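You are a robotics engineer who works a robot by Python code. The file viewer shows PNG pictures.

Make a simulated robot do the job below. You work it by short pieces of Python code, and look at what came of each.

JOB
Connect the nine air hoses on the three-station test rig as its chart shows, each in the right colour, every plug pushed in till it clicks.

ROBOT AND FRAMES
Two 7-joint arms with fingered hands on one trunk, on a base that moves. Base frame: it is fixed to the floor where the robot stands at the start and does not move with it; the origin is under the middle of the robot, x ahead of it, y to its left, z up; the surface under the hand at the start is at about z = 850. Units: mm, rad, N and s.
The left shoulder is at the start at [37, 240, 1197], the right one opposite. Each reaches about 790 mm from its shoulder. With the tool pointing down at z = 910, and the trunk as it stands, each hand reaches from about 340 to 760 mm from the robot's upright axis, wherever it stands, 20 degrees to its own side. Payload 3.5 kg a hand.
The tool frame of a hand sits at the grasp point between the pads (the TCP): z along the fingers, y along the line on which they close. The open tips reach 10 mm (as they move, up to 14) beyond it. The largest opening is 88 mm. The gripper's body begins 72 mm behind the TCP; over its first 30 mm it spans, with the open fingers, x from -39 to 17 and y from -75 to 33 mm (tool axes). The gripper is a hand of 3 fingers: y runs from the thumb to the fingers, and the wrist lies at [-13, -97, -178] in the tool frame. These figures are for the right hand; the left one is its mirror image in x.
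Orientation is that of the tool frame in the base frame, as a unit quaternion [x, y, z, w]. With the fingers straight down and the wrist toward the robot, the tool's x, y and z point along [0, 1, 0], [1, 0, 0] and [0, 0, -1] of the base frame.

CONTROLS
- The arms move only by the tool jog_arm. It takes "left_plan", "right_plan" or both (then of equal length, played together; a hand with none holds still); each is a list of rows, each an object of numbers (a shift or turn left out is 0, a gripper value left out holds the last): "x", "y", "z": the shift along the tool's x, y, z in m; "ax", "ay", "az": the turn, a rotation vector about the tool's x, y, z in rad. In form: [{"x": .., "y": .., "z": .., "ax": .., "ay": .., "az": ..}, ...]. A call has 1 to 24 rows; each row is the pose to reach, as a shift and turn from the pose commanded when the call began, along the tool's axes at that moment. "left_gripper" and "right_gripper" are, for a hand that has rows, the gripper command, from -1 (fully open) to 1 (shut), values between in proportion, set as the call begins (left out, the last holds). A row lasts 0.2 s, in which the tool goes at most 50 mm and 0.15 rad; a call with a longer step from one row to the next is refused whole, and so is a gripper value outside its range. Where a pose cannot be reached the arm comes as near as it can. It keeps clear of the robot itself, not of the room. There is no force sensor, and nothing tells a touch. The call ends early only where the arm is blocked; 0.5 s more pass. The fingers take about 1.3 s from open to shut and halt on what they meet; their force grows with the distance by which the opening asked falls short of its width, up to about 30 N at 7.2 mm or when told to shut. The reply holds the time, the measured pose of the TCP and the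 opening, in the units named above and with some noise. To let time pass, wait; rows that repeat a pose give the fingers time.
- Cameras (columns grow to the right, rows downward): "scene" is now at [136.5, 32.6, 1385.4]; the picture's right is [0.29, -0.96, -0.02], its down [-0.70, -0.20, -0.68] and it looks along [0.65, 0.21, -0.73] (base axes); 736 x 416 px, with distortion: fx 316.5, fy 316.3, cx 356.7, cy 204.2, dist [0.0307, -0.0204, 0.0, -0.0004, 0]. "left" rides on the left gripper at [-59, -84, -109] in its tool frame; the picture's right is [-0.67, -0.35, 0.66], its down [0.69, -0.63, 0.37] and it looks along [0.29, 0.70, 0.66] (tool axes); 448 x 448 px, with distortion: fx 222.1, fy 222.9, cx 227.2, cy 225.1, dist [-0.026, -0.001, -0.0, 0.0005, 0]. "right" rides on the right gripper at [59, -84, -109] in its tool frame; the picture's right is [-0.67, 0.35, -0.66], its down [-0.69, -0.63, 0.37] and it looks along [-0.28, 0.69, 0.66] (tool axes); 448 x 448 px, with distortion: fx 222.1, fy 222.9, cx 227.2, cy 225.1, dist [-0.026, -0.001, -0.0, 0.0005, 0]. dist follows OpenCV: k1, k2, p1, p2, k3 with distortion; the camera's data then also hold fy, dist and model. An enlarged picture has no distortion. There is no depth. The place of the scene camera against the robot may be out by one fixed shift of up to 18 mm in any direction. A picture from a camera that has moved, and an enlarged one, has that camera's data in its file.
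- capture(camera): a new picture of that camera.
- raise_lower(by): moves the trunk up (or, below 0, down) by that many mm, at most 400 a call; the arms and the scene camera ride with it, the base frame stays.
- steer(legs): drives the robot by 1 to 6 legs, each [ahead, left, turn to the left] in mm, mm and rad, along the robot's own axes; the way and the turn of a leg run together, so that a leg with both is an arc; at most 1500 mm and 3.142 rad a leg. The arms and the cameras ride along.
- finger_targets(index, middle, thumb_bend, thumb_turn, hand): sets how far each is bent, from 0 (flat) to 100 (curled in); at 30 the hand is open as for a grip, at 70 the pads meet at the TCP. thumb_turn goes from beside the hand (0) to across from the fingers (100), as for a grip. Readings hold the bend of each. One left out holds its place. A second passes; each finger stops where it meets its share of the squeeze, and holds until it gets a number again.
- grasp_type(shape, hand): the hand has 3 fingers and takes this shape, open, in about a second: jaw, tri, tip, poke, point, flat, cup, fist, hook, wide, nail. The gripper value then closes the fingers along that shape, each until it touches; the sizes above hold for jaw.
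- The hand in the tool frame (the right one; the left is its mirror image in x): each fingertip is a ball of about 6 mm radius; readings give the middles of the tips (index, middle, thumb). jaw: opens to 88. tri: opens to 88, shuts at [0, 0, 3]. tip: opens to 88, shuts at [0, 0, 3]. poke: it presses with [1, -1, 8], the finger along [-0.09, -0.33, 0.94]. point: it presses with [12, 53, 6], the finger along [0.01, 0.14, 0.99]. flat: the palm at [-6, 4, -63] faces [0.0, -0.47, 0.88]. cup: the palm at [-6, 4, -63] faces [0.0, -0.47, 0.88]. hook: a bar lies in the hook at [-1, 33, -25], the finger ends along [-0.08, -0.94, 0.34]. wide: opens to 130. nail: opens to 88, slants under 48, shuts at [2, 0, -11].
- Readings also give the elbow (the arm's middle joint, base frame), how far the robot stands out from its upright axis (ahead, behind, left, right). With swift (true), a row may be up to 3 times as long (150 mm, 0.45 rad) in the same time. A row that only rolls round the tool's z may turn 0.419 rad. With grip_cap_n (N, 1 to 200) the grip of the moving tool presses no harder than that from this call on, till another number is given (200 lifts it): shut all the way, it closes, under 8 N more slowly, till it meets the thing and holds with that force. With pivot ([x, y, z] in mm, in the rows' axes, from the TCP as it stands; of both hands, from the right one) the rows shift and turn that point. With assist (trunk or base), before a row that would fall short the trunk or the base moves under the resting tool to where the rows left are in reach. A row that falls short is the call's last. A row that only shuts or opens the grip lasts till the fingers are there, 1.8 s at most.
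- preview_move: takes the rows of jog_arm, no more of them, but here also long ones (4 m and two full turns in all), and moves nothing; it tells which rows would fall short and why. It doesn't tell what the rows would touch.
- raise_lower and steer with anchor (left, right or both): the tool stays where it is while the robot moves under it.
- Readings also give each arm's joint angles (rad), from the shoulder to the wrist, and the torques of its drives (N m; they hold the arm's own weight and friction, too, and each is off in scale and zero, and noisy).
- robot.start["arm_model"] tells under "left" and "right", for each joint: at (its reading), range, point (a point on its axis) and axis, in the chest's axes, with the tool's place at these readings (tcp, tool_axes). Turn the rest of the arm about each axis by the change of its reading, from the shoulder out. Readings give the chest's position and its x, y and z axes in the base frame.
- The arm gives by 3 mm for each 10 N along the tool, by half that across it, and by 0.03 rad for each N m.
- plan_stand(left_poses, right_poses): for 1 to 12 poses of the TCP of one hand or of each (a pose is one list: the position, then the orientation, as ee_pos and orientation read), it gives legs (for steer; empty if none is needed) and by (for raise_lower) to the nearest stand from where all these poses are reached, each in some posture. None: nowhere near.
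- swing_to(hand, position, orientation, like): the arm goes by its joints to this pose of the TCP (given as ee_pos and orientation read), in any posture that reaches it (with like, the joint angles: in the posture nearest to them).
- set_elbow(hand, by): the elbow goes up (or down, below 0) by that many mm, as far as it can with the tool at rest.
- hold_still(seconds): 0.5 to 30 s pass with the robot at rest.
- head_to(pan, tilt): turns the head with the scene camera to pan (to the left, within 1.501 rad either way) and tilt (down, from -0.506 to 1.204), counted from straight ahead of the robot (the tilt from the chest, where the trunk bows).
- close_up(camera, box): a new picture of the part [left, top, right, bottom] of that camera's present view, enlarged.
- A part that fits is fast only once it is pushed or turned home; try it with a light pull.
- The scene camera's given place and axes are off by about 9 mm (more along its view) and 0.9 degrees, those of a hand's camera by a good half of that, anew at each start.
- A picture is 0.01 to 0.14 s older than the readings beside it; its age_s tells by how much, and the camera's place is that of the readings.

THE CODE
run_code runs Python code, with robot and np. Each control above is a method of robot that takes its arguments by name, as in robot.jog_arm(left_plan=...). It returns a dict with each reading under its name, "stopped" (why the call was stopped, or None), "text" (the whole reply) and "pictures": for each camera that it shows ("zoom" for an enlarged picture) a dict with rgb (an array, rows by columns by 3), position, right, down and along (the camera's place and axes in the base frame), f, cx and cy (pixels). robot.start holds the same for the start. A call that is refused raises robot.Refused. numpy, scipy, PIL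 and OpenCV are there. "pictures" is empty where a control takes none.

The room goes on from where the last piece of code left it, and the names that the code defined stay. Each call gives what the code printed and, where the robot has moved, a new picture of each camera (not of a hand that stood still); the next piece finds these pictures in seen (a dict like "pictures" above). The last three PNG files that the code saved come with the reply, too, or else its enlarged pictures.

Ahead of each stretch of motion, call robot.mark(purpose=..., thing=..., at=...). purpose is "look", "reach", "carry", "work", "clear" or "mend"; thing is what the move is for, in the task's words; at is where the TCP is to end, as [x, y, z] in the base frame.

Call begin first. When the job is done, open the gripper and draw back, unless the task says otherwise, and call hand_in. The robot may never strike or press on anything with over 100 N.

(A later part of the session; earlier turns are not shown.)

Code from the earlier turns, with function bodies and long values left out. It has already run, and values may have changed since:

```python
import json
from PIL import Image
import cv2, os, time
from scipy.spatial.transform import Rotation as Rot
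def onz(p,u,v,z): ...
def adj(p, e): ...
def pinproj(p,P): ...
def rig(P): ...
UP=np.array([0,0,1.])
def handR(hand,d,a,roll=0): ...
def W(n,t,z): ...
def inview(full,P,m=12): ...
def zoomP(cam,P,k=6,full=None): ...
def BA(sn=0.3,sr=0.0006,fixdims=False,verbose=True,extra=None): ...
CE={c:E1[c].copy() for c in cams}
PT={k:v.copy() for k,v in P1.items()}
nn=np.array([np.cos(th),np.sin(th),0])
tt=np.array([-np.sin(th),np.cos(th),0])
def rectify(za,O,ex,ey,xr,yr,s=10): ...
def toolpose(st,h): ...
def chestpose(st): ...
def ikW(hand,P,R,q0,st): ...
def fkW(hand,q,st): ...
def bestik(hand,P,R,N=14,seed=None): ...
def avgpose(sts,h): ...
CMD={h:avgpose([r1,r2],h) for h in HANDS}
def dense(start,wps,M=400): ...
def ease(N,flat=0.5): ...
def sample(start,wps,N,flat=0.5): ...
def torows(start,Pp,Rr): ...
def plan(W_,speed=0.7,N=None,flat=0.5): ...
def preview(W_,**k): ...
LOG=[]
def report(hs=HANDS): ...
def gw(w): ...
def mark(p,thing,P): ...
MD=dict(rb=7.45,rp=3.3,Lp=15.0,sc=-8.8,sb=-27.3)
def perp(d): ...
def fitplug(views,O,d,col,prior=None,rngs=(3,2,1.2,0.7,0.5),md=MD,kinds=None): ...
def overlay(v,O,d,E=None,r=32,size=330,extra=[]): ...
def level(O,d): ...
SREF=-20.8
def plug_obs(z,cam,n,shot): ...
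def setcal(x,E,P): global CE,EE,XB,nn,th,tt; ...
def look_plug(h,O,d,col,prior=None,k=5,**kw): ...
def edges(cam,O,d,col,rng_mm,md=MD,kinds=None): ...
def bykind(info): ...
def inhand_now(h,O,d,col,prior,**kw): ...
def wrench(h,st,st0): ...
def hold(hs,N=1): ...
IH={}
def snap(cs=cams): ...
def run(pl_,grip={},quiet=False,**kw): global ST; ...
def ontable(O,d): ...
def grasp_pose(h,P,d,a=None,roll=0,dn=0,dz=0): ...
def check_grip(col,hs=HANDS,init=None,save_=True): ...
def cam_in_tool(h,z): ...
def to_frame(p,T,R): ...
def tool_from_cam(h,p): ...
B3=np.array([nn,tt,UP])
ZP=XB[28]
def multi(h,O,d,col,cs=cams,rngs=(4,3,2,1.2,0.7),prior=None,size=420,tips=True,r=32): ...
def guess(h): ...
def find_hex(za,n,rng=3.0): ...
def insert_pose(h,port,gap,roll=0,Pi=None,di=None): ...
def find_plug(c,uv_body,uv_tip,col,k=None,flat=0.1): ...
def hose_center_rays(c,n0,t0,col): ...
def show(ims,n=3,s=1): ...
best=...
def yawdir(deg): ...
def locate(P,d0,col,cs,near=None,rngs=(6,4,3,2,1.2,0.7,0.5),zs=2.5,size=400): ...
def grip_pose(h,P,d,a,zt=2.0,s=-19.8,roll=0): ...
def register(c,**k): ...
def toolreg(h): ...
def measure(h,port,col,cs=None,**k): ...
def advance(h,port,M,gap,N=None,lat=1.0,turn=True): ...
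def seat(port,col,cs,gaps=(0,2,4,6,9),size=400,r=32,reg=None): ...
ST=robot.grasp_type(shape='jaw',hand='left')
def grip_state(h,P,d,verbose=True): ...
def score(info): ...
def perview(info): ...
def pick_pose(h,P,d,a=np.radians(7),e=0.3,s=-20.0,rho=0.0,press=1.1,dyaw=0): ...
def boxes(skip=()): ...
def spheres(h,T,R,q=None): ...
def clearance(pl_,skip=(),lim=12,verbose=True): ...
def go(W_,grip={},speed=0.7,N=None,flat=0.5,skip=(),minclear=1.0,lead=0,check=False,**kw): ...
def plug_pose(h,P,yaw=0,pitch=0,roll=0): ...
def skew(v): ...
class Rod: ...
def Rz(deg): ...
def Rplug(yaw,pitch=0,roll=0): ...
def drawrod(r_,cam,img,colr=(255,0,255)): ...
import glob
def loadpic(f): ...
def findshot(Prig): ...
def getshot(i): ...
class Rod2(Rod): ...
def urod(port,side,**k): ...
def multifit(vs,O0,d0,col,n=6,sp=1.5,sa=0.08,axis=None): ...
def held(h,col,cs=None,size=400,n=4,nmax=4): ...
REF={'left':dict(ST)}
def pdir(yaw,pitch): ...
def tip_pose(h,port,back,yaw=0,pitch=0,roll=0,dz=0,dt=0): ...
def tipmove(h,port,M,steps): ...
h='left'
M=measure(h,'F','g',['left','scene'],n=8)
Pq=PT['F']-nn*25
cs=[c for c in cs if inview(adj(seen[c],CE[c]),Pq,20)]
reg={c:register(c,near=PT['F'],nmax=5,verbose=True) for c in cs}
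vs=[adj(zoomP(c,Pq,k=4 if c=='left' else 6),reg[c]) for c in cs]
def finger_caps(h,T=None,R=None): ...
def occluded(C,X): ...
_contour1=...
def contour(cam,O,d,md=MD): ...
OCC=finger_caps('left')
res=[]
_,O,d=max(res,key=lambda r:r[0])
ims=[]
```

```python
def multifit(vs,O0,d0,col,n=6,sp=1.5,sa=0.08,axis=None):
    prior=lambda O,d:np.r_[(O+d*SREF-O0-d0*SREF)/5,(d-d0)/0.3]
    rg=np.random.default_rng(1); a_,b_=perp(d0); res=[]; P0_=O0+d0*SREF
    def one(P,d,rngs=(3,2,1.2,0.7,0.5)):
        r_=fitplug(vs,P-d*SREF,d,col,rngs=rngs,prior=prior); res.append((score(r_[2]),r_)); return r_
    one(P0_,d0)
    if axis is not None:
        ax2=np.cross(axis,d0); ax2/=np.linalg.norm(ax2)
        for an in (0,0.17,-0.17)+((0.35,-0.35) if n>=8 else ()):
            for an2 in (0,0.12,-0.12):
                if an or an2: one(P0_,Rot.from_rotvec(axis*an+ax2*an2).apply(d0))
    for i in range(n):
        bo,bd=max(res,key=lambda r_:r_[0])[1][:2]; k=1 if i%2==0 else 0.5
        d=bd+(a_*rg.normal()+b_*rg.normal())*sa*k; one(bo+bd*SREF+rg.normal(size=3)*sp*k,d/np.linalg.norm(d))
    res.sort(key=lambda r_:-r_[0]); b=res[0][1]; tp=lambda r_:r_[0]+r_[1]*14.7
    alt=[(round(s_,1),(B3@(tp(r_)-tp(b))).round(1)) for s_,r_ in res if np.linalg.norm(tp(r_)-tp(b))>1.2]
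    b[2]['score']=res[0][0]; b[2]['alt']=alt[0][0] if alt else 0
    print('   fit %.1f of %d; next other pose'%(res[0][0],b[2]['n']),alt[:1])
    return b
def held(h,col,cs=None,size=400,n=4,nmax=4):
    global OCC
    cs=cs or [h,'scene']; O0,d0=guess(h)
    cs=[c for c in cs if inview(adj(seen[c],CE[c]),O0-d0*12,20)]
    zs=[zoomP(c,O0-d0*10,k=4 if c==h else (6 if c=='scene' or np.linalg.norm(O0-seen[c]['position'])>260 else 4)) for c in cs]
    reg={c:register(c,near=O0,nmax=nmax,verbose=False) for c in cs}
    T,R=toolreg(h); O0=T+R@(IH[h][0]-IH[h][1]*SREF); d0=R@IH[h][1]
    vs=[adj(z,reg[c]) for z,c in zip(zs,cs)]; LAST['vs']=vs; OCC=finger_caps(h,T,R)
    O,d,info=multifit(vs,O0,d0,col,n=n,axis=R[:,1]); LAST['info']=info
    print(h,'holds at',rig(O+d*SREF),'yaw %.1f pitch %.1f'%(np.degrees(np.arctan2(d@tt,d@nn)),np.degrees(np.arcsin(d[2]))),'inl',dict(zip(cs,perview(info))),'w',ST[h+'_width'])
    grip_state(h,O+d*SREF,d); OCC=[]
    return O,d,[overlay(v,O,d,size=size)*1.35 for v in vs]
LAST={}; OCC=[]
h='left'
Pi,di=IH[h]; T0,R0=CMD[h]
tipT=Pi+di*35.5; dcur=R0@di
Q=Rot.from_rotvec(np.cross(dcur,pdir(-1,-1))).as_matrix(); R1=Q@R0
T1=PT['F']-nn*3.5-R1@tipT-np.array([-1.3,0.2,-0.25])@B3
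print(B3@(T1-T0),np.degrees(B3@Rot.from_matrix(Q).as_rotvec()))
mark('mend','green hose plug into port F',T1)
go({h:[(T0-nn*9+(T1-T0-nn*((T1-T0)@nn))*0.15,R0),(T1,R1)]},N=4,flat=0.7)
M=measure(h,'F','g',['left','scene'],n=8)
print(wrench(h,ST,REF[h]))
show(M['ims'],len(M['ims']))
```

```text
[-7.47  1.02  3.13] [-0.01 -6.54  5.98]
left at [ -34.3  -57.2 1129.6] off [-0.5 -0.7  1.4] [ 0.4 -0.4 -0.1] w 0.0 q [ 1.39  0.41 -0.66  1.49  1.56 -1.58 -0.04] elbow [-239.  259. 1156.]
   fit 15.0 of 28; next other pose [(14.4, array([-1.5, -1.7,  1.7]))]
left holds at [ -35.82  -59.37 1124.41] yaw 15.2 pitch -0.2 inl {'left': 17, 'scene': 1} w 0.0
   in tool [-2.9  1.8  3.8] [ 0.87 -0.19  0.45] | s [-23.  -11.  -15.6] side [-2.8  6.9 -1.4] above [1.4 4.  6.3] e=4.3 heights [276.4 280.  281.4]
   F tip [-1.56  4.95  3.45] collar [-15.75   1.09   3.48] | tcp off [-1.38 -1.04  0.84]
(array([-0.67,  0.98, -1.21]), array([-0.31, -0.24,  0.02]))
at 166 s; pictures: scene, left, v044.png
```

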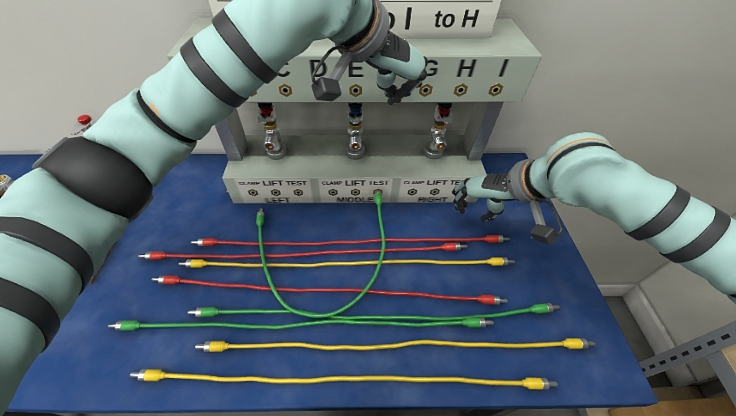

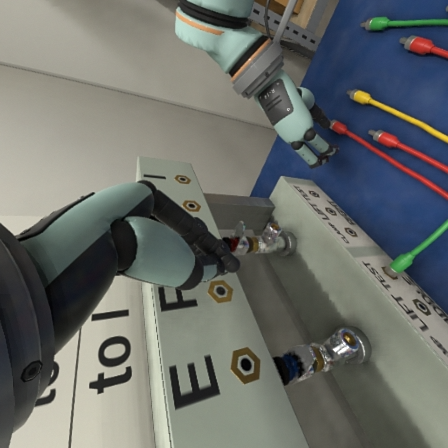

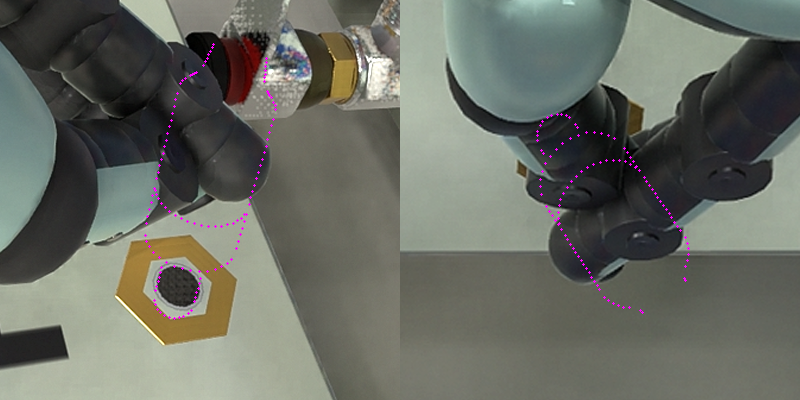

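```python
fs=sorted(glob.glob('pics/*.json'),key=lambda f:int(os.path.basename(f).split('_')[0]))
for f in fs[-40:]:
    j=json.load(open(f)); print(os.path.basename(f),rig(np.array(j['position'])).round(0),round(j.get('f',0)))
```

```text
1505_right.json [-210. -238. 1028.] 222
1505_scene.json [-453.   -1. 1381.] 316
1505_left.json [-120.   29. 1209.] 222
1506_scene.json [-453.   -1. 1381.] 316
1507_left.json [-120.   29. 1209.] 222
1508_right.json [-210. -238. 1028.] 222
1509_zoom.json [-120.   29. 1209.] 1317
1510_zoom.json [-120.   29. 1209.] 1297
1511_zoom.json [-120.   29. 1209.] 1321
1512_zoom.json [-120.   29. 1209.] 1320
1513_zoom.json [-120.   29. 1209.] 1315
1514_zoom.json [-120.   29. 1209.] 1277
1515_zoom.json [-120.   29. 1209.] 1215
1516_zoom.json [-120.   29. 1209.] 1296
1517_zoom.json [-453.   -1. 1381.] 1901
1518_zoom.json [-453.   -1. 1381.] 1899
1519_zoom.json [-453.   -1. 1381.] 1890
1520_zoom.json [-453.   -1. 1381.] 1902
1521_zoom.json [-453.   -1. 1381.] 1888
1522_zoom.json [-120.   29. 1209.] 882
1523_zoom.json [-453.   -1. 1381.] 1895
1525_scene.json [-450.   -2. 1381.] 316
1526_left.json [-143.   20. 1198.] 222
1527_right.json [-209. -238. 1028.] 222
1528_zoom.json [-143.   20. 1198.] 882
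1529_zoom.json [-450.   -2. 1381.] 1899
1530_zoom.json [-143.   20. 1198.] 1318
1531_zoom.json [-143.   20. 1198.] 1321
1532_zoom.json [-143.   20. 1198.] 1283
1533_zoom.json [-143.   20. 1198.] 1318
1534_zoom.json [-143.   20. 1198.] 1314
1535_zoom.json [-450.   -2. 1381.] 1901
1536_zoom.json [-450.   -2. 1381.] 1890
1537_zoom.json [-450.   -2. 1381.] 1899
1538_zoom.json [-450.   -2. 1381.] 1888
1539_zoom.json [-450.   -2. 1381.] 1902
1540_zoom.json [-450.   -2. 1381.] 1914
1541_left.json [-143.   20. 1198.] 222
1541_scene.json [-450.   -2. 1381.] 316
1541_right.json [-209. -238. 1028.] 222
at 166 s; pictures: none, as the robot has not moved
```

```python
cand=[]
for f in fs[-110:-40]:
    j=json.load(open(f))
    if 'zoom' in f and (abs(j['f']-885)<25): cand.append(f); print(os.path.basename(f),rig(np.array(j['position'])).round(0),round(j['f']))
def shotpair(f):
    i=int(os.path.basename(f).split('_')[0]); return loadpic(f),loadpic('pics/%d_zoom.json'%(i+1)) if os.path.exists('pics/%d_zoom.json'%(i+1)) else loadpic('pics/%04d_zoom.json'%(i+1))
a_,b_=shotpair(cand[1]); print(rig(a_['position']),rig(b_['position']))
vs=[adj(a_,CE['left']),adj(b_,CE['scene'])]
show([a_['rgb']*1.3,cv2.resize(b_['rgb'],(int(736*448/416),448))*1.3],2) if False else None
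Ttmp=W(-48.7,-57.6,1114.05); 
Rtmp=tool_from_cam('left',loadpic([f for f in fs if f.endswith('_left.json') and np.linalg.norm(np.array(json.load(open(f))['position'])-a_['position'])<2][0]))[1]
ST_=ST; ST=LOG[-3]; OCC=finger_caps('left',Ttmp,Rtmp); ST=ST_
res=[]
for pit in (0,10,20):
    for yw in (-8,0,5):
        d0=pdir(yw,pit); P0=W(-47,-55.5,1109.7)
        O,d,info=fitplug(vs,P0-d0*SREF,d0,'g',rngs=(4,3,2,1.2,0.7,0.5))
        res.append((score(info),O,d)); print(pit,yw,round(score(info),1),info['n'],rig(O+d*SREF),np.degrees(np.arctan2(d@tt,d@nn)).round(1),np.degrees(np.arcsin(d[2])).round(1),'tip',B3@(O+d*14.7-PT['F']))
_,O,d=max(res,key=lambda r:r[0]); OCC=[]
print((O+d*SREF-Ttmp)@Rtmp,d@Rtmp)
show([overlay(v,O,d,size=500)*1.35 for v in vs],2)
```

```text
1448_zoom.json [-163.  265.  957.] 882
1455_zoom.json [-163.  265.  957.] 881
1473_zoom.json [-158.   23. 1176.] 881
1492_zoom.json [-121.   29. 1207.] 881
[-163.24  264.77  956.9 ] [-451.67   -1.3  1381.5 ]
0 -8 0.0 0 [ -47.   -55.5 1109.7] -8.0 0.0 tip [-11.85  -5.44 -11.17]
0 0 0.0 0 [ -47.   -55.5 1109.7] -0.0 0.0 tip [-11.5   -0.5  -11.17]
0 5 0.0 0 [ -47.   -55.5 1109.7] 5.0 0.0 tip [-11.64   2.59 -11.17]
10 -8 0.0 0 [ -47.   -55.5 1109.7] -8.0 10.0 tip [-12.38  -5.37  -5.01]
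10 0 0.0 0 [ -47.   -55.5 1109.7] -0.0 10.0 tip [-12.04  -0.5   -5.01]
10 5 0.0 0 [ -47.   -55.5 1109.7] 5.0 10.0 tip [-12.17   2.54  -5.01]
20 -8 0.0 0 [ -47.   -55.5 1109.7] -8.0 20.0 tip [-13.97  -5.15   0.97]
20 0 0.0 0 [ -47.   -55.5 1109.7] -0.0 20.0 tip [-13.64  -0.5    0.97]
20 5 0.0 0 [ -47.   -55.5 1109.7] 5.0 20.0 tip [-13.77   2.4    0.97]
[ 1.26 -1.7   4.66] [0.92 0.35 0.18]
at 166 s; pictures: v045.png
```

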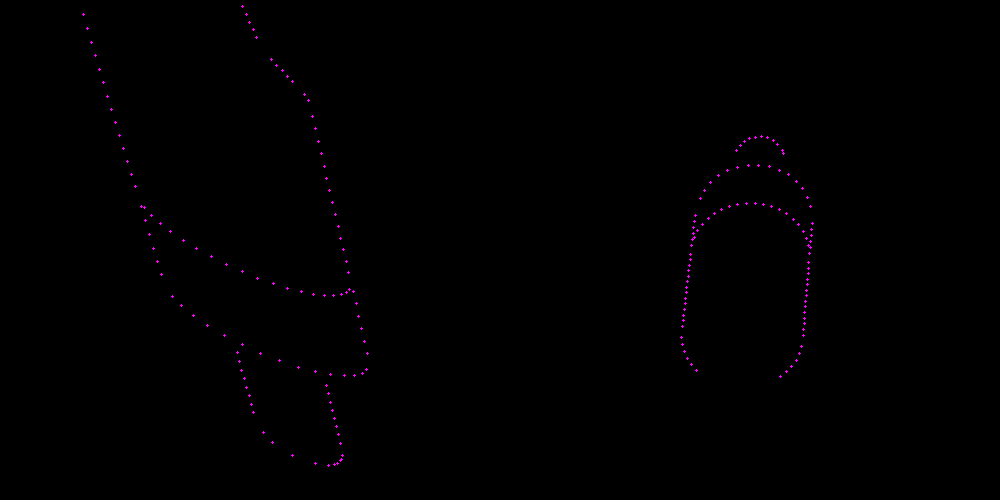

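```python
a_,b_=shotpair(cand[2]); print(rig(a_['position']),rig(b_['position']))
vs=[adj(a_,CE['left']),adj(b_,CE['scene'])]
Rtmp=tool_from_cam('left',loadpic([f for f in fs if f.endswith('_left.json') and np.linalg.norm(np.array(json.load(open(f))['position'])-a_['position'])<2][0]))[1]
ST_=ST; ST=LOG[-3]; OCC=finger_caps('left',Ttmp,Rtmp); ST=ST_
res=[]
for pit in (0,10,20):
    for yw in (-8,0,5):
        d0=pdir(yw,pit); P0=W(-47,-55.5,1109.7)
        O,d,info=fitplug(vs,P0-d0*SREF,d0,'g',rngs=(4,3,2,1.2,0.7,0.5))
        res.append((score(info),O,d)); print(pit,yw,round(score(info),1),info['n'],rig(O+d*SREF),np.degrees(np.arctan2(d@tt,d@nn)).round(1),np.degrees(np.arcsin(d[2])).round(1),'tip',B3@(O+d*14.7-PT['F']))
_,O,d=max(res,key=lambda r:r[0]); OCC=[]
print((O+d*SREF-Ttmp)@Rtmp,d@Rtmp)
show([overlay(v,O,d,size=500)*1.35 for v in vs],2)
```

```text
[-157.53   22.62 1176.  ] [-450.28   -1.86 1380.7 ]
0 -8 36.4 67 [ -47.22  -54.33 1110.24] -4.5 1.5 tip [-11.84  -2.09  -9.72]
0 0 37.1 67 [ -47.26  -54.32 1110.23] -4.4 1.7 tip [-11.88  -2.05  -9.6 ]
0 5 53.4 90 [ -46.49  -55.67 1109.06] 3.0 9.3 tip [-11.51   1.15  -6.09]
10 -8 31.2 66 [ -45.04  -56.58 1108.65] -5.7 4.9 tip [-9.84 -5.07 -9.16]
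10 0 53.7 88 [ -46.49  -55.67 1109.05] 2.9 9.1 tip [-11.48   1.11  -6.22]
10 5 54.8 91 [ -46.54  -55.65 1109.07] 3.0 9.4 tip [-11.56   1.18  -6.03]
20 -8 32.1 67 [ -45.06  -56.51 1108.72] -4.6 5.9 tip [-9.86 -4.36 -8.51]
20 0 52.7 90 [ -46.47  -55.67 1109.05] 3.0 9.2 tip [-11.48   1.16  -6.12]
20 5 54.3 87 [ -46.55  -55.65 1109.07] 3.0 9.4 tip [-11.57   1.21  -6.02]
[-0.61 -1.93  5.4 ] [ 0.93 -0.01  0.36]
at 166 s; pictures: v046.png
```

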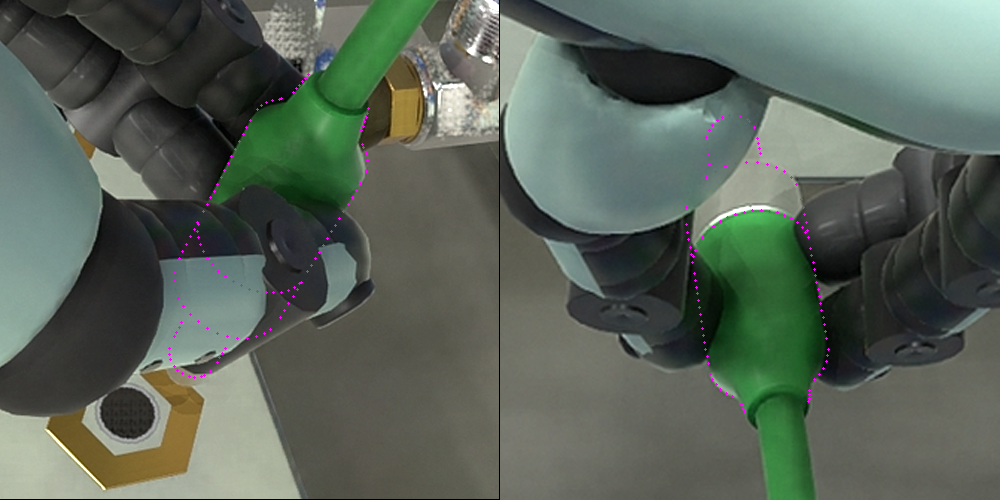

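```python
print([os.path.basename(f) for f in fs if 1465<=int(os.path.basename(f).split('_')[0])<=1492 and 'zoom' not in f])
```

```text
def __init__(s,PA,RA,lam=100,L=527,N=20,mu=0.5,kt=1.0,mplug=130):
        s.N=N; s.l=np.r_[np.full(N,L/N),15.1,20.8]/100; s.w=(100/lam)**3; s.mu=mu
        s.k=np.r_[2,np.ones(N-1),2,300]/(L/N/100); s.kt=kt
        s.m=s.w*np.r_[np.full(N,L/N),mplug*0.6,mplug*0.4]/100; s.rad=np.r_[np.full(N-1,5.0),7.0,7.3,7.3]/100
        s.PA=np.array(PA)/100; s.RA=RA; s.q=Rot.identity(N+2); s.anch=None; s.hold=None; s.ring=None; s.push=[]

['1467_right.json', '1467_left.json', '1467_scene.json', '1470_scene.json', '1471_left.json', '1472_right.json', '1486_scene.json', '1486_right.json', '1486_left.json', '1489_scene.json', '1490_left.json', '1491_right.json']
at 166 s; pictures: none, as the robot has not moved
```

```python
Ssc=adj(loadpic('pics/1470_scene.json'),CE['scene']); Sl=adj(loadpic('pics/1471_left.json'),CE['left']); Sr=adj(loadpic('pics/1472_right.json'),CE['right'])
imgs=[cv2.resize(S_['rgb'],None,fx=2,fy=2,interpolation=cv2.INTER_CUBIC) for S_ in (Ssc,Sl,Sr)]
RODS={}
for (kt,lam),colr in zip(((0.5,135),(1,135),(1,200)),((255,0,255),(255,255,0),(0,255,255))):
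    r_=urod('MT',1,lam=lam,kt=kt); r_.moveto([-70,200,858],Rplug(10,-3))
    for P_,y_,p_ in (([-74,190,890],7,3),([-78,125,1005],3,14),([-70,10,1092],0,19),([-46.5,-55.6,1109],3,9.4)):
        r_.moveto(P_,Rplug(y_,p_)); print(kt,lam,P_,r_.load().round(1))
    for S_,im in zip((Ssc,Sl,Sr),imgs): drawrod(r_,S_,im,colr)
out=np.zeros((896,400+896+896,3),np.uint8); out[:832,:400]=imgs[0][:,560:960]; out[:,400:1296]=imgs[1]; out[:,1296:]=imgs[2]
Image.fromarray(out).save('cmp.png')
```

```text
0.5 135 [-74, 190, 890] [-1.3  4.6  0.1]
0.5 135 [-78, 125, 1005] [-3.7  6.1  1.1]
0.5 135 [-70, 10, 1092] [-4.3  4.2  2.5]
0.5 135 [-46.5, -55.6, 1109] [-2.6  5.9  3.4]
1 135 [-74, 190, 890] [-1.3  4.6  0.1]
1 135 [-78, 125, 1005] [-3.6  6.9  1.8]
1 135 [-70, 10, 1092] [-5.4  6.   4. ]
1 135 [-46.5, -55.6, 1109] [-4.5  7.   5.5]
1 200 [-74, 190, 890] [-0.7  2.7  0.1]
1 200 [-78, 125, 1005] [-2.8  3.1  2. ]
1 200 [-70, 10, 1092] [-4.6  0.7  4.3]
1 200 [-46.5, -55.6, 1109] [-4.4  0.9  5.7]
at 166 s; pictures: none, as the robot has not moved
```

```python
print(os.getcwd())
show([cv2.resize(out[:,:1296],(1100,760))],1)
```

```text
/workdir/runs/start0
at 166 s; pictures: v047.png
```

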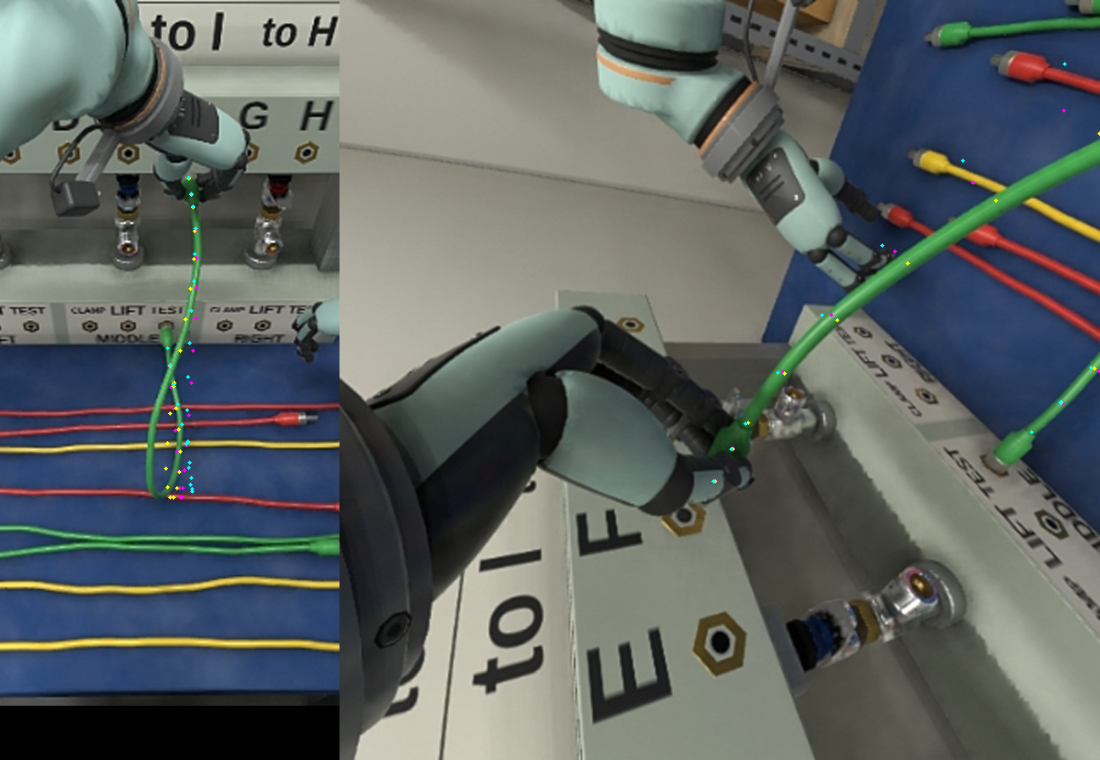

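```python
def loadpath(way,port='MT',side=1,kt=1.3,lam=135,sub=4,start=None):
    r_=urod(port,side,lam=lam,kt=kt); r_.moveto(way[0][0],Rplug(*way[0][1:])); out=[]
    for a,b in zip(way[:-1],way[1:]):
        for u in np.linspace(0,1,sub+1)[1:]:
            P=np.array(a[0])*(1-u)+np.array(b[0])*u; an=np.array(a[1:])*(1-u)+np.array(b[1:])*u
            r_.moveto(P,Rplug(*an),steps=3); Rp=r_.Rs[r_.N]
            out.append(np.r_[Rp.T@(-r_.Fh)*100,Rp.T@(-r_.Tq*10)])   # force (1/m^2), moment (1/m) in plug axes (fwd,left,up)
    return np.array(out)
def gripsim(LP,above,N,EI,fside=-1,mu=0.45,s=(-24.7,-10.1,-20.5),T=3.4,Thold=1.0,eps=0.03,mt=0.0,verbose=False,k=4.5):
    """plug axes at the start: x fwd, y left, z up; fside=-1: fingers on the right"""
    sh=np.array([(s[1]-s[2])/(s[1]-s[0]),(s[2]-s[0])/(s[1]-s[0]),1.0]); sg=np.array([fside,fside,-fside])
    D=13.45-N*sh/k; C=np.array([[s[i]-SREF,sg[i]*np.sqrt(max(D[i]**2-above[i]**2,1)),above[i]] for i in range(3)])
    p=np.zeros(3); R=np.eye(3); dt=0.05; ts=np.arange(0,T+Thold+0.5,dt); v=np.zeros(6); KR=np.array([2.5,13.5,8.0]); util=0
    for t in ts:
        u=np.clip((t-0.5)/T,0,1)*len(LP); Lw=np.array([np.interp(u,np.arange(len(LP)+1),np.r_[0,LP[:,j]]) for j in range(6)])
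        rv=Rot.from_matrix(R).as_rotvec(); Fx=Lw[:3]*EI; Mx=(Lw[3:]-KR*rv*min(1,u))*EI*1000
        d=R[:,0]; rel=C-p; ax=rel@d; rad=rel-np.outer(ax,d); dist=np.linalg.norm(rad,axis=1); n=-rad/dist[:,None]
        Nn=np.maximum(0,k*(13.45-dist)); rc=np.outer(ax,d)+rad*((7.45-(13.45-dist)/2)/dist)[:,None]
        if dist[2]>13.3 or dist[0]>13.3 or abs(rad[2,2])>7.5: return dict(fail=round(t-0.5,2),dir='out' if rad[2,2]>0 else 'in')
        close=np.clip((N-Nn[2]*abs(n[2,1]))/k,0,0.3)*0.5/dt; Vc=np.c_[np.zeros(3),-sg*close,np.zeros(3)]
        J=[np.c_[np.eye(3),-skew(rc[i])] for i in range(3)]
        for it in range(40):
            A=np.diag([1e-3]*3+[0.1]*3)+np.diag(np.r_[np.zeros(3),KR*EI*1000*dt]); b=np.r_[Fx,Mx]; N2=Nn.copy()
            for i in range(3):
                if Nn[i]<=0: continue
                jn=n[i]@J[i]; A+=k*dt*np.outer(jn,jn); b+=jn*(Nn[i]+k*dt*n[i]@Vc[i]); N2[i]=max(0,Nn[i]-k*dt*(jn@v-n[i]@Vc[i]))
                Pt=np.eye(3)-np.outer(n[i],n[i]); Jt=np.r_[Pt@J[i],[np.r_[np.zeros(3),n[i]*mt]]]; vc=np.r_[Pt@Vc[i],0]; vt=Jt@v-vc
                w=mu*(0.5*(N2[i]+Nn[i]))/np.sqrt(vt@vt+eps**2); A+=w*Jt.T@Jt; b+=w*Jt.T@vc
            v2=np.linalg.solve(A,b); done=np.abs((v2-v)*[1,1,1,10,10,10]).max()<2e-4; v=v2
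            if done: break
        sc=min(1,0.5/max(np.abs(v*dt*[1,1,1,12,12,12]).max(),1e-9)); p=p+v[:3]*dt*sc; R=Rot.from_rotvec(v[3:]*dt*sc).as_matrix()@R; C=C+Vc*dt
    rv=np.degrees(Rot.from_matrix(R).as_rotvec())
    return dict(above=rad[:,2].round(1),roll=round(rv[0],1),noseup=round(-rv[1],1),yaw=round(rv[2],1),N=Nn.round(1),v=round(float(np.abs(v*[1,1,1,12,12,12]).max()),2))
way1=[([-70,200,858],10,-3,0),([-74,190,890],7,3,0),([-78,125,1005],3,14,0),([-70,10,1092],0,19,0),([-46.5,-55.6,1109],0,16,0)]
way2=[([-70,200,858],10,-3,0),([-74,190,890],7,0,0),([-78,125,1005],3,0,0),([-70,10,1100],0,0,0),([-56,-55,1121],0,0,0)]
LP1=loadpath(way1); LP2=loadpath(way2); print(LP1[3::4].round(1)); print(LP2[3::4].round(1))
for EI in (2e-3,4e-3,6e-3,8e-3,11e-3):
    print(EI,gripsim(LP1,[-1,3.8,0.9],17,EI),gripsim(LP2,[-1,3.8,0.9],18,EI))
```

```text
[[  -1.8   57.8 -120.     0.1   -4.6   -1. ]
 [ -43.9   67.1 -129.5    2.2   -7.4   -3.3]
 [ -76.4   76.8 -119.2    4.7   -7.2   -5.7]
 [ -80.6   78.4 -116.8    6.1   -7.2   -6.3]]
[[   4.1   57.4 -123.8    0.2   -5.4   -1. ]
 [ -12.7   61.1 -146.6    2.6  -10.4   -2.2]
 [ -31.9   66.4 -155.9    5.5  -12.    -3.3]
 [ -41.5   65.8 -143.5    6.9  -10.6   -3.3]]
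0.002 {'above': array([-1. ,  3.9,  0.9]), 'roll': np.float64(0.1), 'noseup': np.float64(-0.3), 'yaw': np.float64(-0.1), 'N': array([12.1,  4.9, 17.1]), 'v': 0.01} {'above': array([-1. ,  3.8,  0.9]), 'roll': np.float64(0.1), 'noseup': np.float64(-0.1), 'yaw': np.float64(-0.1), 'N': array([12.9,  5.2, 18.1]), 'v': 0.01}
0.004 {'above': array([-1. ,  3.8,  0.9]), 'roll': np.float64(0.2), 'noseup': np.float64(0.1), 'yaw': np.float64(-0.2), 'N': array([12.1,  5.1, 17.2]), 'v': 0.02} {'above': array([-0.9,  3.8,  0.9]), 'roll': np.float64(0.3), 'noseup': np.float64(0.4), 'yaw': np.float64(-0.2), 'N': array([13. ,  5.5, 18.2]), 'v': 0.03}
0.006 {'above': array([-0.9,  3.7,  0.9]), 'roll': np.float64(0.5), 'noseup': np.float64(0.7), 'yaw': np.float64(-0.5), 'N': array([12. ,  5.3, 17.3]), 'v': 0.05} {'fail': np.float64(4.0), 'dir': 'out'}
0.008 {'above': array([ 3.5, -0.5,  3.4]), 'roll': np.float64(32.7), 'noseup': np.float64(36.8), 'yaw': np.float64(7.2), 'N': array([ 7.3, 11.3, 18.7]), 'v': 0.14} {'fail': np.float64(3.1), 'dir': 'out'}
0.011 {'above': array([ 3.3, -0.6,  3.2]), 'roll': np.float64(30.0), 'noseup': np.float64(36.6), 'yaw': np.float64(6.5), 'N': array([ 7.4, 10.7, 18.5]), 'v': 0.09} {'fail': np.float64(2.55), 'dir': 'out'}
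at 166 s; pictures: none, as the robot has not moved
```

```python
def gripsim(LP,above,N,EI,fside=-1,mu=0.45,s=(-24.7,-10.1,-20.5),T=3.4,Thold=1.0,eps=0.03,mt=0.0,k=4.5,fm=None,tw=1.0,pm=1.0,trace=False):
    sh=np.array([(s[1]-s[2])/(s[1]-s[0]),(s[2]-s[0])/(s[1]-s[0]),1.0]); sg=np.array([fside,fside,-fside])
    if fm: sh=np.array([1-fm,fm,1])
    D=13.45-N*sh/k; C=np.array([[s[i]-SREF,sg[i]*np.sqrt(max(D[i]**2-above[i]**2,1)),above[i]] for i in range(3)])
    p=np.zeros(3); R=np.eye(3); dt=0.05; ts=np.arange(0,T+Thold+0.5,dt); v=np.zeros(6); KR=np.array([2.5*tw,13.5,8.0]); tr=[]
    LP=LP*[1,1,1,tw,pm,1]
    for t in ts:
        u=np.clip((t-0.5)/T,0,1)*len(LP); Lw=np.array([np.interp(u,np.arange(len(LP)+1),np.r_[0,LP[:,j]]) for j in range(6)])
        rv=Rot.from_matrix(R).as_rotvec(); Fx=Lw[:3]*EI; Mx=(Lw[3:]-KR*rv*min(1,u))*EI*1000
        d=R[:,0]; rel=C-p; ax=rel@d; rad=rel-np.outer(ax,d); dist=np.linalg.norm(rad,axis=1); n=-rad/dist[:,None]
        Nn=np.maximum(0,k*(13.45-dist)); rc=np.outer(ax,d)+rad*((7.45-(13.45-dist)/2)/dist)[:,None]
        if dist[2]>13.3 or dist[0]>13.4 or abs(rad[2,2])>7.5: return dict(fail=round(float(t-0.5),2),dir='out' if rad[2,2]>0 else 'in')
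        cl=np.clip((N*sh-Nn*abs(n[:,1]))/k,0,0.3)*0.3/dt
        Vc=np.c_[np.zeros(3),-sg*(cl if fm else cl[2]),np.zeros(3)]
        J=[np.c_[np.eye(3),-skew(rc[i])] for i in range(3)]
        for it in range(40):
            A=np.diag([1e-3]*3+[0.1]*3)+np.diag(np.r_[np.zeros(3),KR*EI*1000*dt]); b=np.r_[Fx,Mx]; N2=Nn.copy()
            for i in range(3):
                if Nn[i]<=0: continue
                jn=n[i]@J[i]; A+=k*dt*np.outer(jn,jn); b+=jn*(Nn[i]+k*dt*n[i]@Vc[i]); N2[i]=max(0,Nn[i]-k*dt*(jn@v-n[i]@Vc[i]))
                Pt=np.eye(3)-np.outer(n[i],n[i]); Jt=np.r_[Pt@J[i],[np.r_[np.zeros(3),n[i]*mt]]]; vc=np.r_[Pt@Vc[i],0]; vt=Jt@v-vc
                w=mu*(0.5*(N2[i]+Nn[i]))/np.sqrt(vt@vt+eps**2); A+=w*Jt.T@Jt; b+=w*Jt.T@vc
            v2=np.linalg.solve(A,b); done=np.abs((v2-v)*[1,1,1,10,10,10]).max()<2e-4; v=v2
            if done: break
        sc=min(1,0.5/max(np.abs(v*dt*[1,1,1,12,12,12]).max(),1e-9)); p=p+v[:3]*dt*sc; R=Rot.from_rotvec(v[3:]*dt*sc).as_matrix()@R; C=C+Vc*dt
    rv=np.degrees(Rot.from_matrix(R).as_rotvec())
    return dict(ab=[float(x) for x in rad[:,2].round(1)],roll=int(round(rv[0])),up=round(float(-rv[1]),1),yaw=round(float(rv[2]),1),v=round(float(np.abs(v*[1,1,1,12,12,12]).max()),2))
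import itertools
for EI,tw,fm,eps in itertools.product((2e-3,3.5e-3,5e-3),(1,2,3.5),(None,0.5),(0.03,0.7)):
    print(EI,tw,fm,eps,gripsim(LP1,[-1,3.8,0.9],17,EI,tw=tw,fm=fm,eps=eps),gripsim(LP2,[-1,3.8,0.9],18,EI,tw=tw,fm=fm,eps=eps))
```

```text
0.002 1 None 0.03 {'ab': [-1.0, 3.9, 0.9], 'roll': 0, 'up': -0.3, 'yaw': -0.1, 'v': 0.01} {'ab': [-1.0, 3.8, 0.9], 'roll': 0, 'up': -0.1, 'yaw': -0.1, 'v': 0.01}
0.002 1 None 0.7 {'ab': [-0.7, 6.0, 1.6], 'roll': 3, 'up': -8.0, 'yaw': -2.4, 'v': 0.27} {'ab': [-0.6, 5.4, 1.6], 'roll': 3, 'up': -4.8, 'yaw': -1.7, 'v': 0.22}
0.002 1 0.5 0.03 {'ab': [-1.0, 3.9, 0.9], 'roll': 0, 'up': -0.3, 'yaw': 1.0, 'v': 0.03} {'ab': [-1.0, 3.9, 0.9], 'roll': 0, 'up': -0.2, 'yaw': 1.1, 'v': 0.04}
0.002 1 0.5 0.7 {'ab': [-0.8, 9.5, 3.0], 'roll': 11, 'up': -37.9, 'yaw': -1.2, 'v': 0.92} {'ab': [-0.8, 9.6, 3.3], 'roll': 9, 'up': -34.6, 'yaw': 1.8, 'v': 1.16}
0.002 2 None 0.03 {'ab': [-1.0, 3.9, 0.9], 'roll': 0, 'up': -0.3, 'yaw': -0.1, 'v': 0.02} {'ab': [-1.0, 3.8, 0.9], 'roll': 0, 'up': -0.2, 'yaw': -0.0, 'v': 0.02}
0.002 2 None 0.7 {'ab': [-0.7, 6.2, 1.6], 'roll': 6, 'up': -9.0, 'yaw': -2.7, 'v': 0.51} {'ab': [-0.5, 5.5, 1.7], 'roll': 6, 'up': -4.8, 'yaw': -1.7, 'v': 0.49}
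0.002 2 0.5 0.03 {'ab': [-1.0, 3.9, 0.9], 'roll': 0, 'up': -0.3, 'yaw': 1.0, 'v': 0.04} {'ab': [-1.0, 3.9, 0.9], 'roll': 0, 'up': -0.2, 'yaw': 1.1, 'v': 0.04}
0.002 2 0.5 0.7 {'ab': [-0.8, 9.5, 3.0], 'roll': 16, 'up': -38.7, 'yaw': -3.0, 'v': 1.13} {'ab': [-0.7, 9.6, 3.3], 'roll': 16, 'up': -36.2, 'yaw': -0.9, 'v': 1.48}
0.002 3.5 None 0.03 {'ab': [-1.0, 3.9, 0.9], 'roll': 0, 'up': -0.4, 'yaw': -0.1, 'v': 0.04} {'ab': [-1.0, 3.9, 0.9], 'roll': 0, 'up': -0.2, 'yaw': -0.0, 'v': 0.04}
0.002 3.5 None 0.7 {'ab': [-0.7, 7.3, 1.8], 'roll': 12, 'up': -14.2, 'yaw': -4.3, 'v': 0.98} {'ab': [-0.4, 5.8, 1.9], 'roll': 11, 'up': -5.7, 'yaw': -2.1, 'v': 1.16}
0.002 3.5 0.5 0.03 {'ab': [-1.0, 3.9, 0.9], 'roll': 0, 'up': -0.3, 'yaw': 1.1, 'v': 0.05} {'ab': [-0.9, 3.8, 1.0], 'roll': 1, 'up': 0.1, 'yaw': 1.4, 'v': 0.08}
0.002 3.5 0.5 0.7 {'ab': [1.4, 11.1, 4.3], 'roll': 38, 'up': -25.2, 'yaw': -11.7, 'v': 123.99} {'ab': [4.7, 12.1, 7.4], 'roll': 59, 'up': -10.0, 'yaw': -1.4, 'v': 143.47}
0.0035 1 None 0.03 {'ab': [-1.0, 3.8, 0.9], 'roll': 0, 'up': 0.0, 'yaw': -0.2, 'v': 0.01} {'ab': [-1.0, 3.8, 0.9], 'roll': 0, 'up': 0.2, 'yaw': -0.1, 'v': 0.02}
0.0035 1 None 0.7 {'ab': [-0.2, 4.7, 1.8], 'roll': 5, 'up': -0.2, 'yaw': -2.2, 'v': 0.43} {'ab': [0.4, 3.9, 1.9], 'roll': 6, 'up': 5.2, 'yaw': -0.9, 'v': 0.77}
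0.0035 1 0.5 0.03 {'ab': [-1.0, 3.8, 0.9], 'roll': 0, 'up': -0.0, 'yaw': 0.8, 'v': 0.02} {'ab': [-0.9, 3.8, 0.9], 'roll': 0, 'up': 0.3, 'yaw': 1.0, 'v': 0.03}
0.0035 1 0.5 0.7 {'ab': [-0.2, 8.1, 3.2], 'roll': 11, 'up': -17.1, 'yaw': 3.7, 'v': 11.41} {'ab': [1.7, 5.6, 3.2], 'roll': 10, 'up': 5.2, 'yaw': 8.9, 'v': 34.86}
0.0035 2 None 0.03 {'ab': [-1.0, 3.8, 0.9], 'roll': 0, 'up': 0.0, 'yaw': -0.2, 'v': 0.03} {'ab': [-0.9, 3.8, 0.9], 'roll': 1, 'up': 0.3, 'yaw': -0.1, 'v': 0.05}
0.0035 2 None 0.7 {'ab': [0.3, 4.5, 2.1], 'roll': 12, 'up': 3.0, 'yaw': -1.9, 'v': 1.59} {'fail': 4.15, 'dir': 'out'}
0.0035 2 0.5 0.03 {'ab': [-0.9, 3.8, 1.0], 'roll': 1, 'up': 0.2, 'yaw': 0.9, 'v': 0.06} {'fail': 3.75, 'dir': 'out'}
0.0035 2 0.5 0.7 {'fail': 4.3, 'dir': 'out'} {'fail': 3.5, 'dir': 'out'}
0.0035 3.5 None 0.03 {'ab': [4.8, 4.8, 5.5], 'roll': 50, 'up': 18.7, 'yaw': 6.2, 'v': 124.68} {'fail': 3.8, 'dir': 'out'}
0.0035 3.5 None 0.7 {'fail': 3.9, 'dir': 'out'} {'fail': 3.4, 'dir': 'out'}
0.0035 3.5 0.5 0.03 {'fail': 3.55, 'dir': 'out'} {'fail': 3.15, 'dir': 'out'}
0.0035 3.5 0.5 0.7 {'fail': 3.55, 'dir': 'out'} {'fail': 3.05, 'dir': 'out'}
0.005 1 None 0.03 {'ab': [-1.0, 3.8, 0.9], 'roll': 0, 'up': 0.3, 'yaw': -0.3, 'v': 0.03} {'ab': [-0.9, 3.7, 0.9], 'roll': 0, 'up': 0.8, 'yaw': -0.2, 'v': 0.06}
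0.005 1 None 0.7 {'ab': [1.0, 3.4, 2.3], 'roll': 11, 'up': 9.5, 'yaw': -1.4, 'v': 2.01} {'fail': 3.7, 'dir': 'out'}
0.005 1 0.5 0.03 {'ab': [-0.9, 3.8, 1.0], 'roll': 0, 'up': 0.4, 'yaw': 0.7, 'v': 0.05} {'fail': 3.5, 'dir': 'out'}
0.005 1 0.5 0.7 {'fail': 4.15, 'dir': 'out'} {'fail': 3.2, 'dir': 'out'}
0.005 2 None 0.03 {'ab': [3.9, -0.3, 3.6], 'roll': 37, 'up': 39.9, 'yaw': 10.3, 'v': 31.4} {'fail': 3.7, 'dir': 'out'}
0.005 2 None 0.7 {'fail': 3.75, 'dir': 'out'} {'fail': 3.25, 'dir': 'out'}
0.005 2 0.5 0.03 {'fail': 3.8, 'dir': 'out'} {'fail': 2.95, 'dir': 'out'}
0.005 2 0.5 0.7 {'fail': 3.2, 'dir': 'out'} {'fail': 2.8, 'dir': 'out'}
0.005 3.5 None 0.03 {'fail': 3.6, 'dir': 'out'} {'fail': 3.2, 'dir': 'out'}
0.005 3.5 None 0.7 {'fail': 3.15, 'dir': 'out'} {'fail': 2.95, 'dir': 'out'}
0.005 3.5 0.5 0.03 {'fail': 3.65, 'dir': 'out'} {'fail': 2.7, 'dir': 'out'}
0.005 3.5 0.5 0.7 {'fail': 2.7, 'dir': 'out'} {'fail': 2.5, 'dir': 'out'}
at 166 s; pictures: none, as the robot has not moved
```

```python
import time
rg=np.random.default_rng(0); ENS=[]; t0=time.time(); ntry=0
while time.time()-t0<45 and len(ENS)<24:
    pa=dict(EI=rg.uniform(1.5e-3,7e-3),tw=rg.uniform(0.7,3),fm=[None,rg.uniform(0.34,0.5)][rg.random()<0.7],eps=np.exp(rg.uniform(np.log(0.1),np.log(2))),mu=rg.uniform(0.4,0.7),mt=[0,rg.uniform(0,3)][rg.random()<0.5],pm=rg.uniform(0.7,1.1))
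    ntry+=1; r1=gripsim(LP1,[-1,3.8,0.9],17,**pa)
    if 'fail' in r1 or not(2.1<r1['ab'][2]<4.3 and -13<r1['up']<-2 and r1['v']<6): continue
    r2=gripsim(LP2,[-0.3,4.3,1.6],18,**pa)
    if 'fail' in r2 or r2['ab'][2]>3.5: ENS.append(pa); print({k:(round(v,4) if v else v) for k,v in pa.items()},r1)
print(ntry,len(ENS))
```

```text
{'EI': 0.0023, 'tw': 0.9011, 'fm': None, 'eps': np.float64(1.4401), 'mu': 0.553, 'mt': 0.4604, 'pm': 0.8814} {'ab': [-0.1, 7.2, 2.3], 'roll': 5, 'up': -10.3, 'yaw': -4.5, 'v': 0.51}
79 1
at 166 s; pictures: none, as the robot has not moved
```

```python
snap()
Pg=onz(adj(seen['scene'],CE['scene']),(260.5,218),ZP+1); print(rig(Pg))
best=None
for yw in (0,10,20):
    r_=locate(Pg,yawdir(yw),'g',['scene'])
    if best is None or r_[3]['inl']>best[3]['inl']: best=r_
PF,dF,ims,_=best
def camview(h,T,R,P,others=()):
    ct=cam_in_tool(h,seen[h]); C=T+R@ct['position']; v=P-C; a=np.array([v@(R@ct[k]) for k in ('right','down','along')])
    uv=224+222*a[:2]/a[2]; L=np.linalg.norm(v); u=v/L; mins=[]
    for hh,TT,RR in ((h,T,R),)+tuple(others):
        m=[(np.linalg.norm(C+u*np.clip(u@(c-C),0,L)-c)-r_,n) for n,c,r_ in spheres(hh,TT,RR) if not(hh==h and n=='camera')]
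        mins.append((round(float(min(m)[0]),1),min(m)[1]))
    return uv.round(0),round(L),(B3@u).round(2),mins
IH['left']=(np.array([-0.9,-2,4.]),np.array([np.cos(0.12),0,np.sin(0.12)]))
TL,RL=tip_pose('left','F',4,0,9)
for pos,yw in (((-100,-225,1085),-35),((-90,-230,1040),-35),((-90,-230,1040),-45),((-75,-220,1030),-35),((-75,-220,1060),-30)):
    T,R=W(*pos),handR('right',yawdir(yw),np.radians(12))
    print(pos,yw,camview('right',T,R,PT['F']-nn*8,[('left',TL,RL)]),ikW('right',T,R,np.array(ST['right_joint angles']),ST)[1])
show(ims,1)
```

```text
Traceback (most recent call last):
  File "code114", line 2, in <module>
    Pg=onz(adj(seen['scene'],CE['scene']),(260.5,218),ZP+1); print(rig(Pg))
TypeError: onz() missing 1 required positional argument: 'z'
at 166 s; pictures: none, as the robot has not moved
```

```python
Pg=onz(adj(seen['scene'],CE['scene']),260.5,218,ZP+1); print(rig(Pg))
best=None
for yw in (0,10,20):
    r_=locate(Pg,yawdir(yw),'g',['scene'])
    if best is None or r_[3]['inl']>best[3]['inl']: best=r_
PF,dF,ims,_=best
def camview(h,T,R,P,others=()):
    ct=cam_in_tool(h,seen[h]); C=T+R@ct['position']; v=P-C; a=np.array([v@(R@ct[k]) for k in ('right','down','along')])
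    uv=224+222*a[:2]/a[2]; L=np.linalg.norm(v); u=v/L; mins=[]
    for hh,TT,RR in ((h,T,R),)+tuple(others):
        m=[(np.linalg.norm(C+u*np.clip(u@(c-C),0,L)-c)-r_,n) for n,c,r_ in spheres(hh,TT,RR) if not(hh==h and n=='camera')]
        mins.append((round(float(min(m)[0]),1),min(m)[1]))
    return uv.round(0),round(L),(B3@u).round(2),mins
IH['left']=(np.array([-0.9,-2,4.]),np.array([np.cos(0.12),0,np.sin(0.12)]))
TL,RL=tip_pose('left','F',4,0,9)
for pos,yw in (((-100,-225,1085),-35),((-90,-230,1040),-35),((-90,-230,1040),-45),((-75,-220,1030),-35),((-75,-220,1060),-30)):
    T,R=W(*pos),handR('right',yawdir(yw),np.radians(12))
    print(pos,yw,camview('right',T,R,PT['F']-nn*8,[('left',TL,RL)]),ikW('right',T,R,np.array(ST['right_joint angles']),ST)[1])
show(ims,1)
```

```text
[-47.23 199.27 857.07]
plug at [-53.91 199.52 855.92] yaw 8.7 pitch -1.6 inl 94 / 105
plug at [-54.01 199.46 856.1 ] yaw 8.7 pitch -1.6 inl 93 / 106
plug at [-54.3  199.26 856.49] yaw 8.7 pitch -1.8 inl 93 / 106
(-100, -225, 1085) -35 (array([294., 121.]), 285, array([ 0.71,  0.67, -0.2 ]), [(20.9, 'knuckle'), (1.8, 'tip')]) True
(-90, -230, 1040) -35 (array([334.,  88.]), 275, array([ 0.7 ,  0.71, -0.05]), [(29.7, 'ring'), (-1.7, 'tip')]) True
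(-90, -230, 1040) -45 (array([322.,  54.]), 263, array([ 0.74,  0.67, -0.05]), [(33.7, 'ring'), (-2.5, 'tip')]) True
(-75, -220, 1030) -35 (array([343.,  78.]), 257, array([ 0.69,  0.72, -0.01]), [(29.7, 'ring'), (-2.1, 'tip')]) True
(-75, -220, 1060) -30 (array([315., 112.]), 265, array([ 0.66,  0.74, -0.12]), [(22.8, 'knuckle'), (0.7, 'tip')]) True
at 166 s; pictures: v048.png
```

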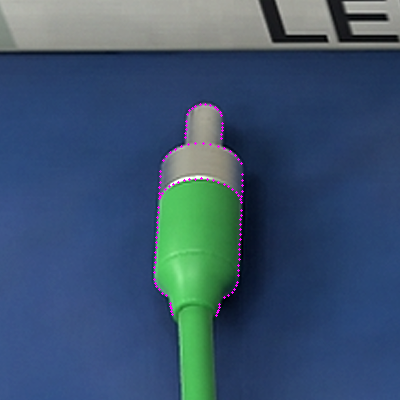

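```python
def lookposes(h,Pt,other,ns=(-45,-60,-80),dts=(110,150,190,230),zs=(1040,1070,1100),yws=(-10,-20,-30),tl=(0,10),top=6):
    sg=-1 if h=='right' else 1; out=[]; t0_=rig(Pt)[1]; q0=np.array(ST[h+'_joint angles'])
    for n_,dt_,z_,yw,a_ in itertools.product(ns,dts,zs,yws,tl):
        T,R=W(n_,t0_+sg*dt_,z_),handR(h,yawdir(-sg*yw),np.radians(a_))
        uv,L,u,mins=camview(h,T,R,Pt,[other])
        if min(uv.min(),448-uv.max())<50 or mins[0][0]<10 or mins[1][0]<4: continue
        q,ok=ikW(h,T,R,q0,ST)
        if not ok: continue
        cl=min(np.linalg.norm(np.maximum(0,np.maximum(np.array(lo)-rig(c),rig(c)-np.array(hi))))-r_ for n,c,r_ in spheres(h,T,R,q) for lo,hi in boxes().values())
        if cl<18: continue
        out.append((L+300*u[0],(n_,round(t0_+sg*dt_),z_,-sg*yw,a_),uv,L,u,mins,round(cl),q.round(2)))
    out.sort(key=lambda o:o[0])
    for o in out[:top]: print(o[1:])
    return out
o_=lookposes('right',PT['F']-nn*8,('left',TL,RL))
```

```text
((-60, -205, 1040, -10, 0), array([352., 137.]), 253, array([ 0.49,  0.87, -0.11]), [(13.6, 'palm'), (5.2, 'tip')], 19, array([ 1.13,  0.99, -0.71,  1.45,  2.29, -1.63, -0.31]))
((-45, -205, 1040, -10, 10), array([348., 139.]), 251, array([ 0.5 ,  0.86, -0.06]), [(13.0, 'palm'), (4.4, 'tip')], 25, array([ 1.08,  1.  , -0.67,  1.54,  2.11, -1.5 , -0.38]))
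((-45, -205, 1070, -20, 10), array([305., 130.]), 246, array([ 0.55,  0.81, -0.18]), [(16.1, 'knuckle'), (4.5, 'tip')], 20, array([ 1.11,  1.03, -0.64,  1.62,  2.02, -1.5 , -0.13]))
((-60, -205, 1070, -20, 0), array([306., 133.]), 252, array([ 0.53,  0.82, -0.23]), [(14.3, 'knuckle'), (5.6, 'tip')], 27, array([ 1.14,  1.04, -0.68,  1.54,  2.21, -1.58, -0.09]))
((-60, -205, 1100, -20, 0), array([282., 151.]), 261, array([ 0.51,  0.79, -0.33]), [(11.6, 'knuckle'), (6.1, 'pip')], 27, array([ 1.21,  1.05, -0.68,  1.52,  2.26, -1.64, -0.05]))
((-45, -205, 1100, -20, 10), array([277., 144.]), 253, array([ 0.54,  0.79, -0.3 ]), [(15.6, 'knuckle'), (6.7, 'tip')], 20, array([ 1.17,  1.05, -0.64,  1.61,  2.08, -1.55, -0.1 ]))
at 166 s; pictures: none, as the robot has not moved
```

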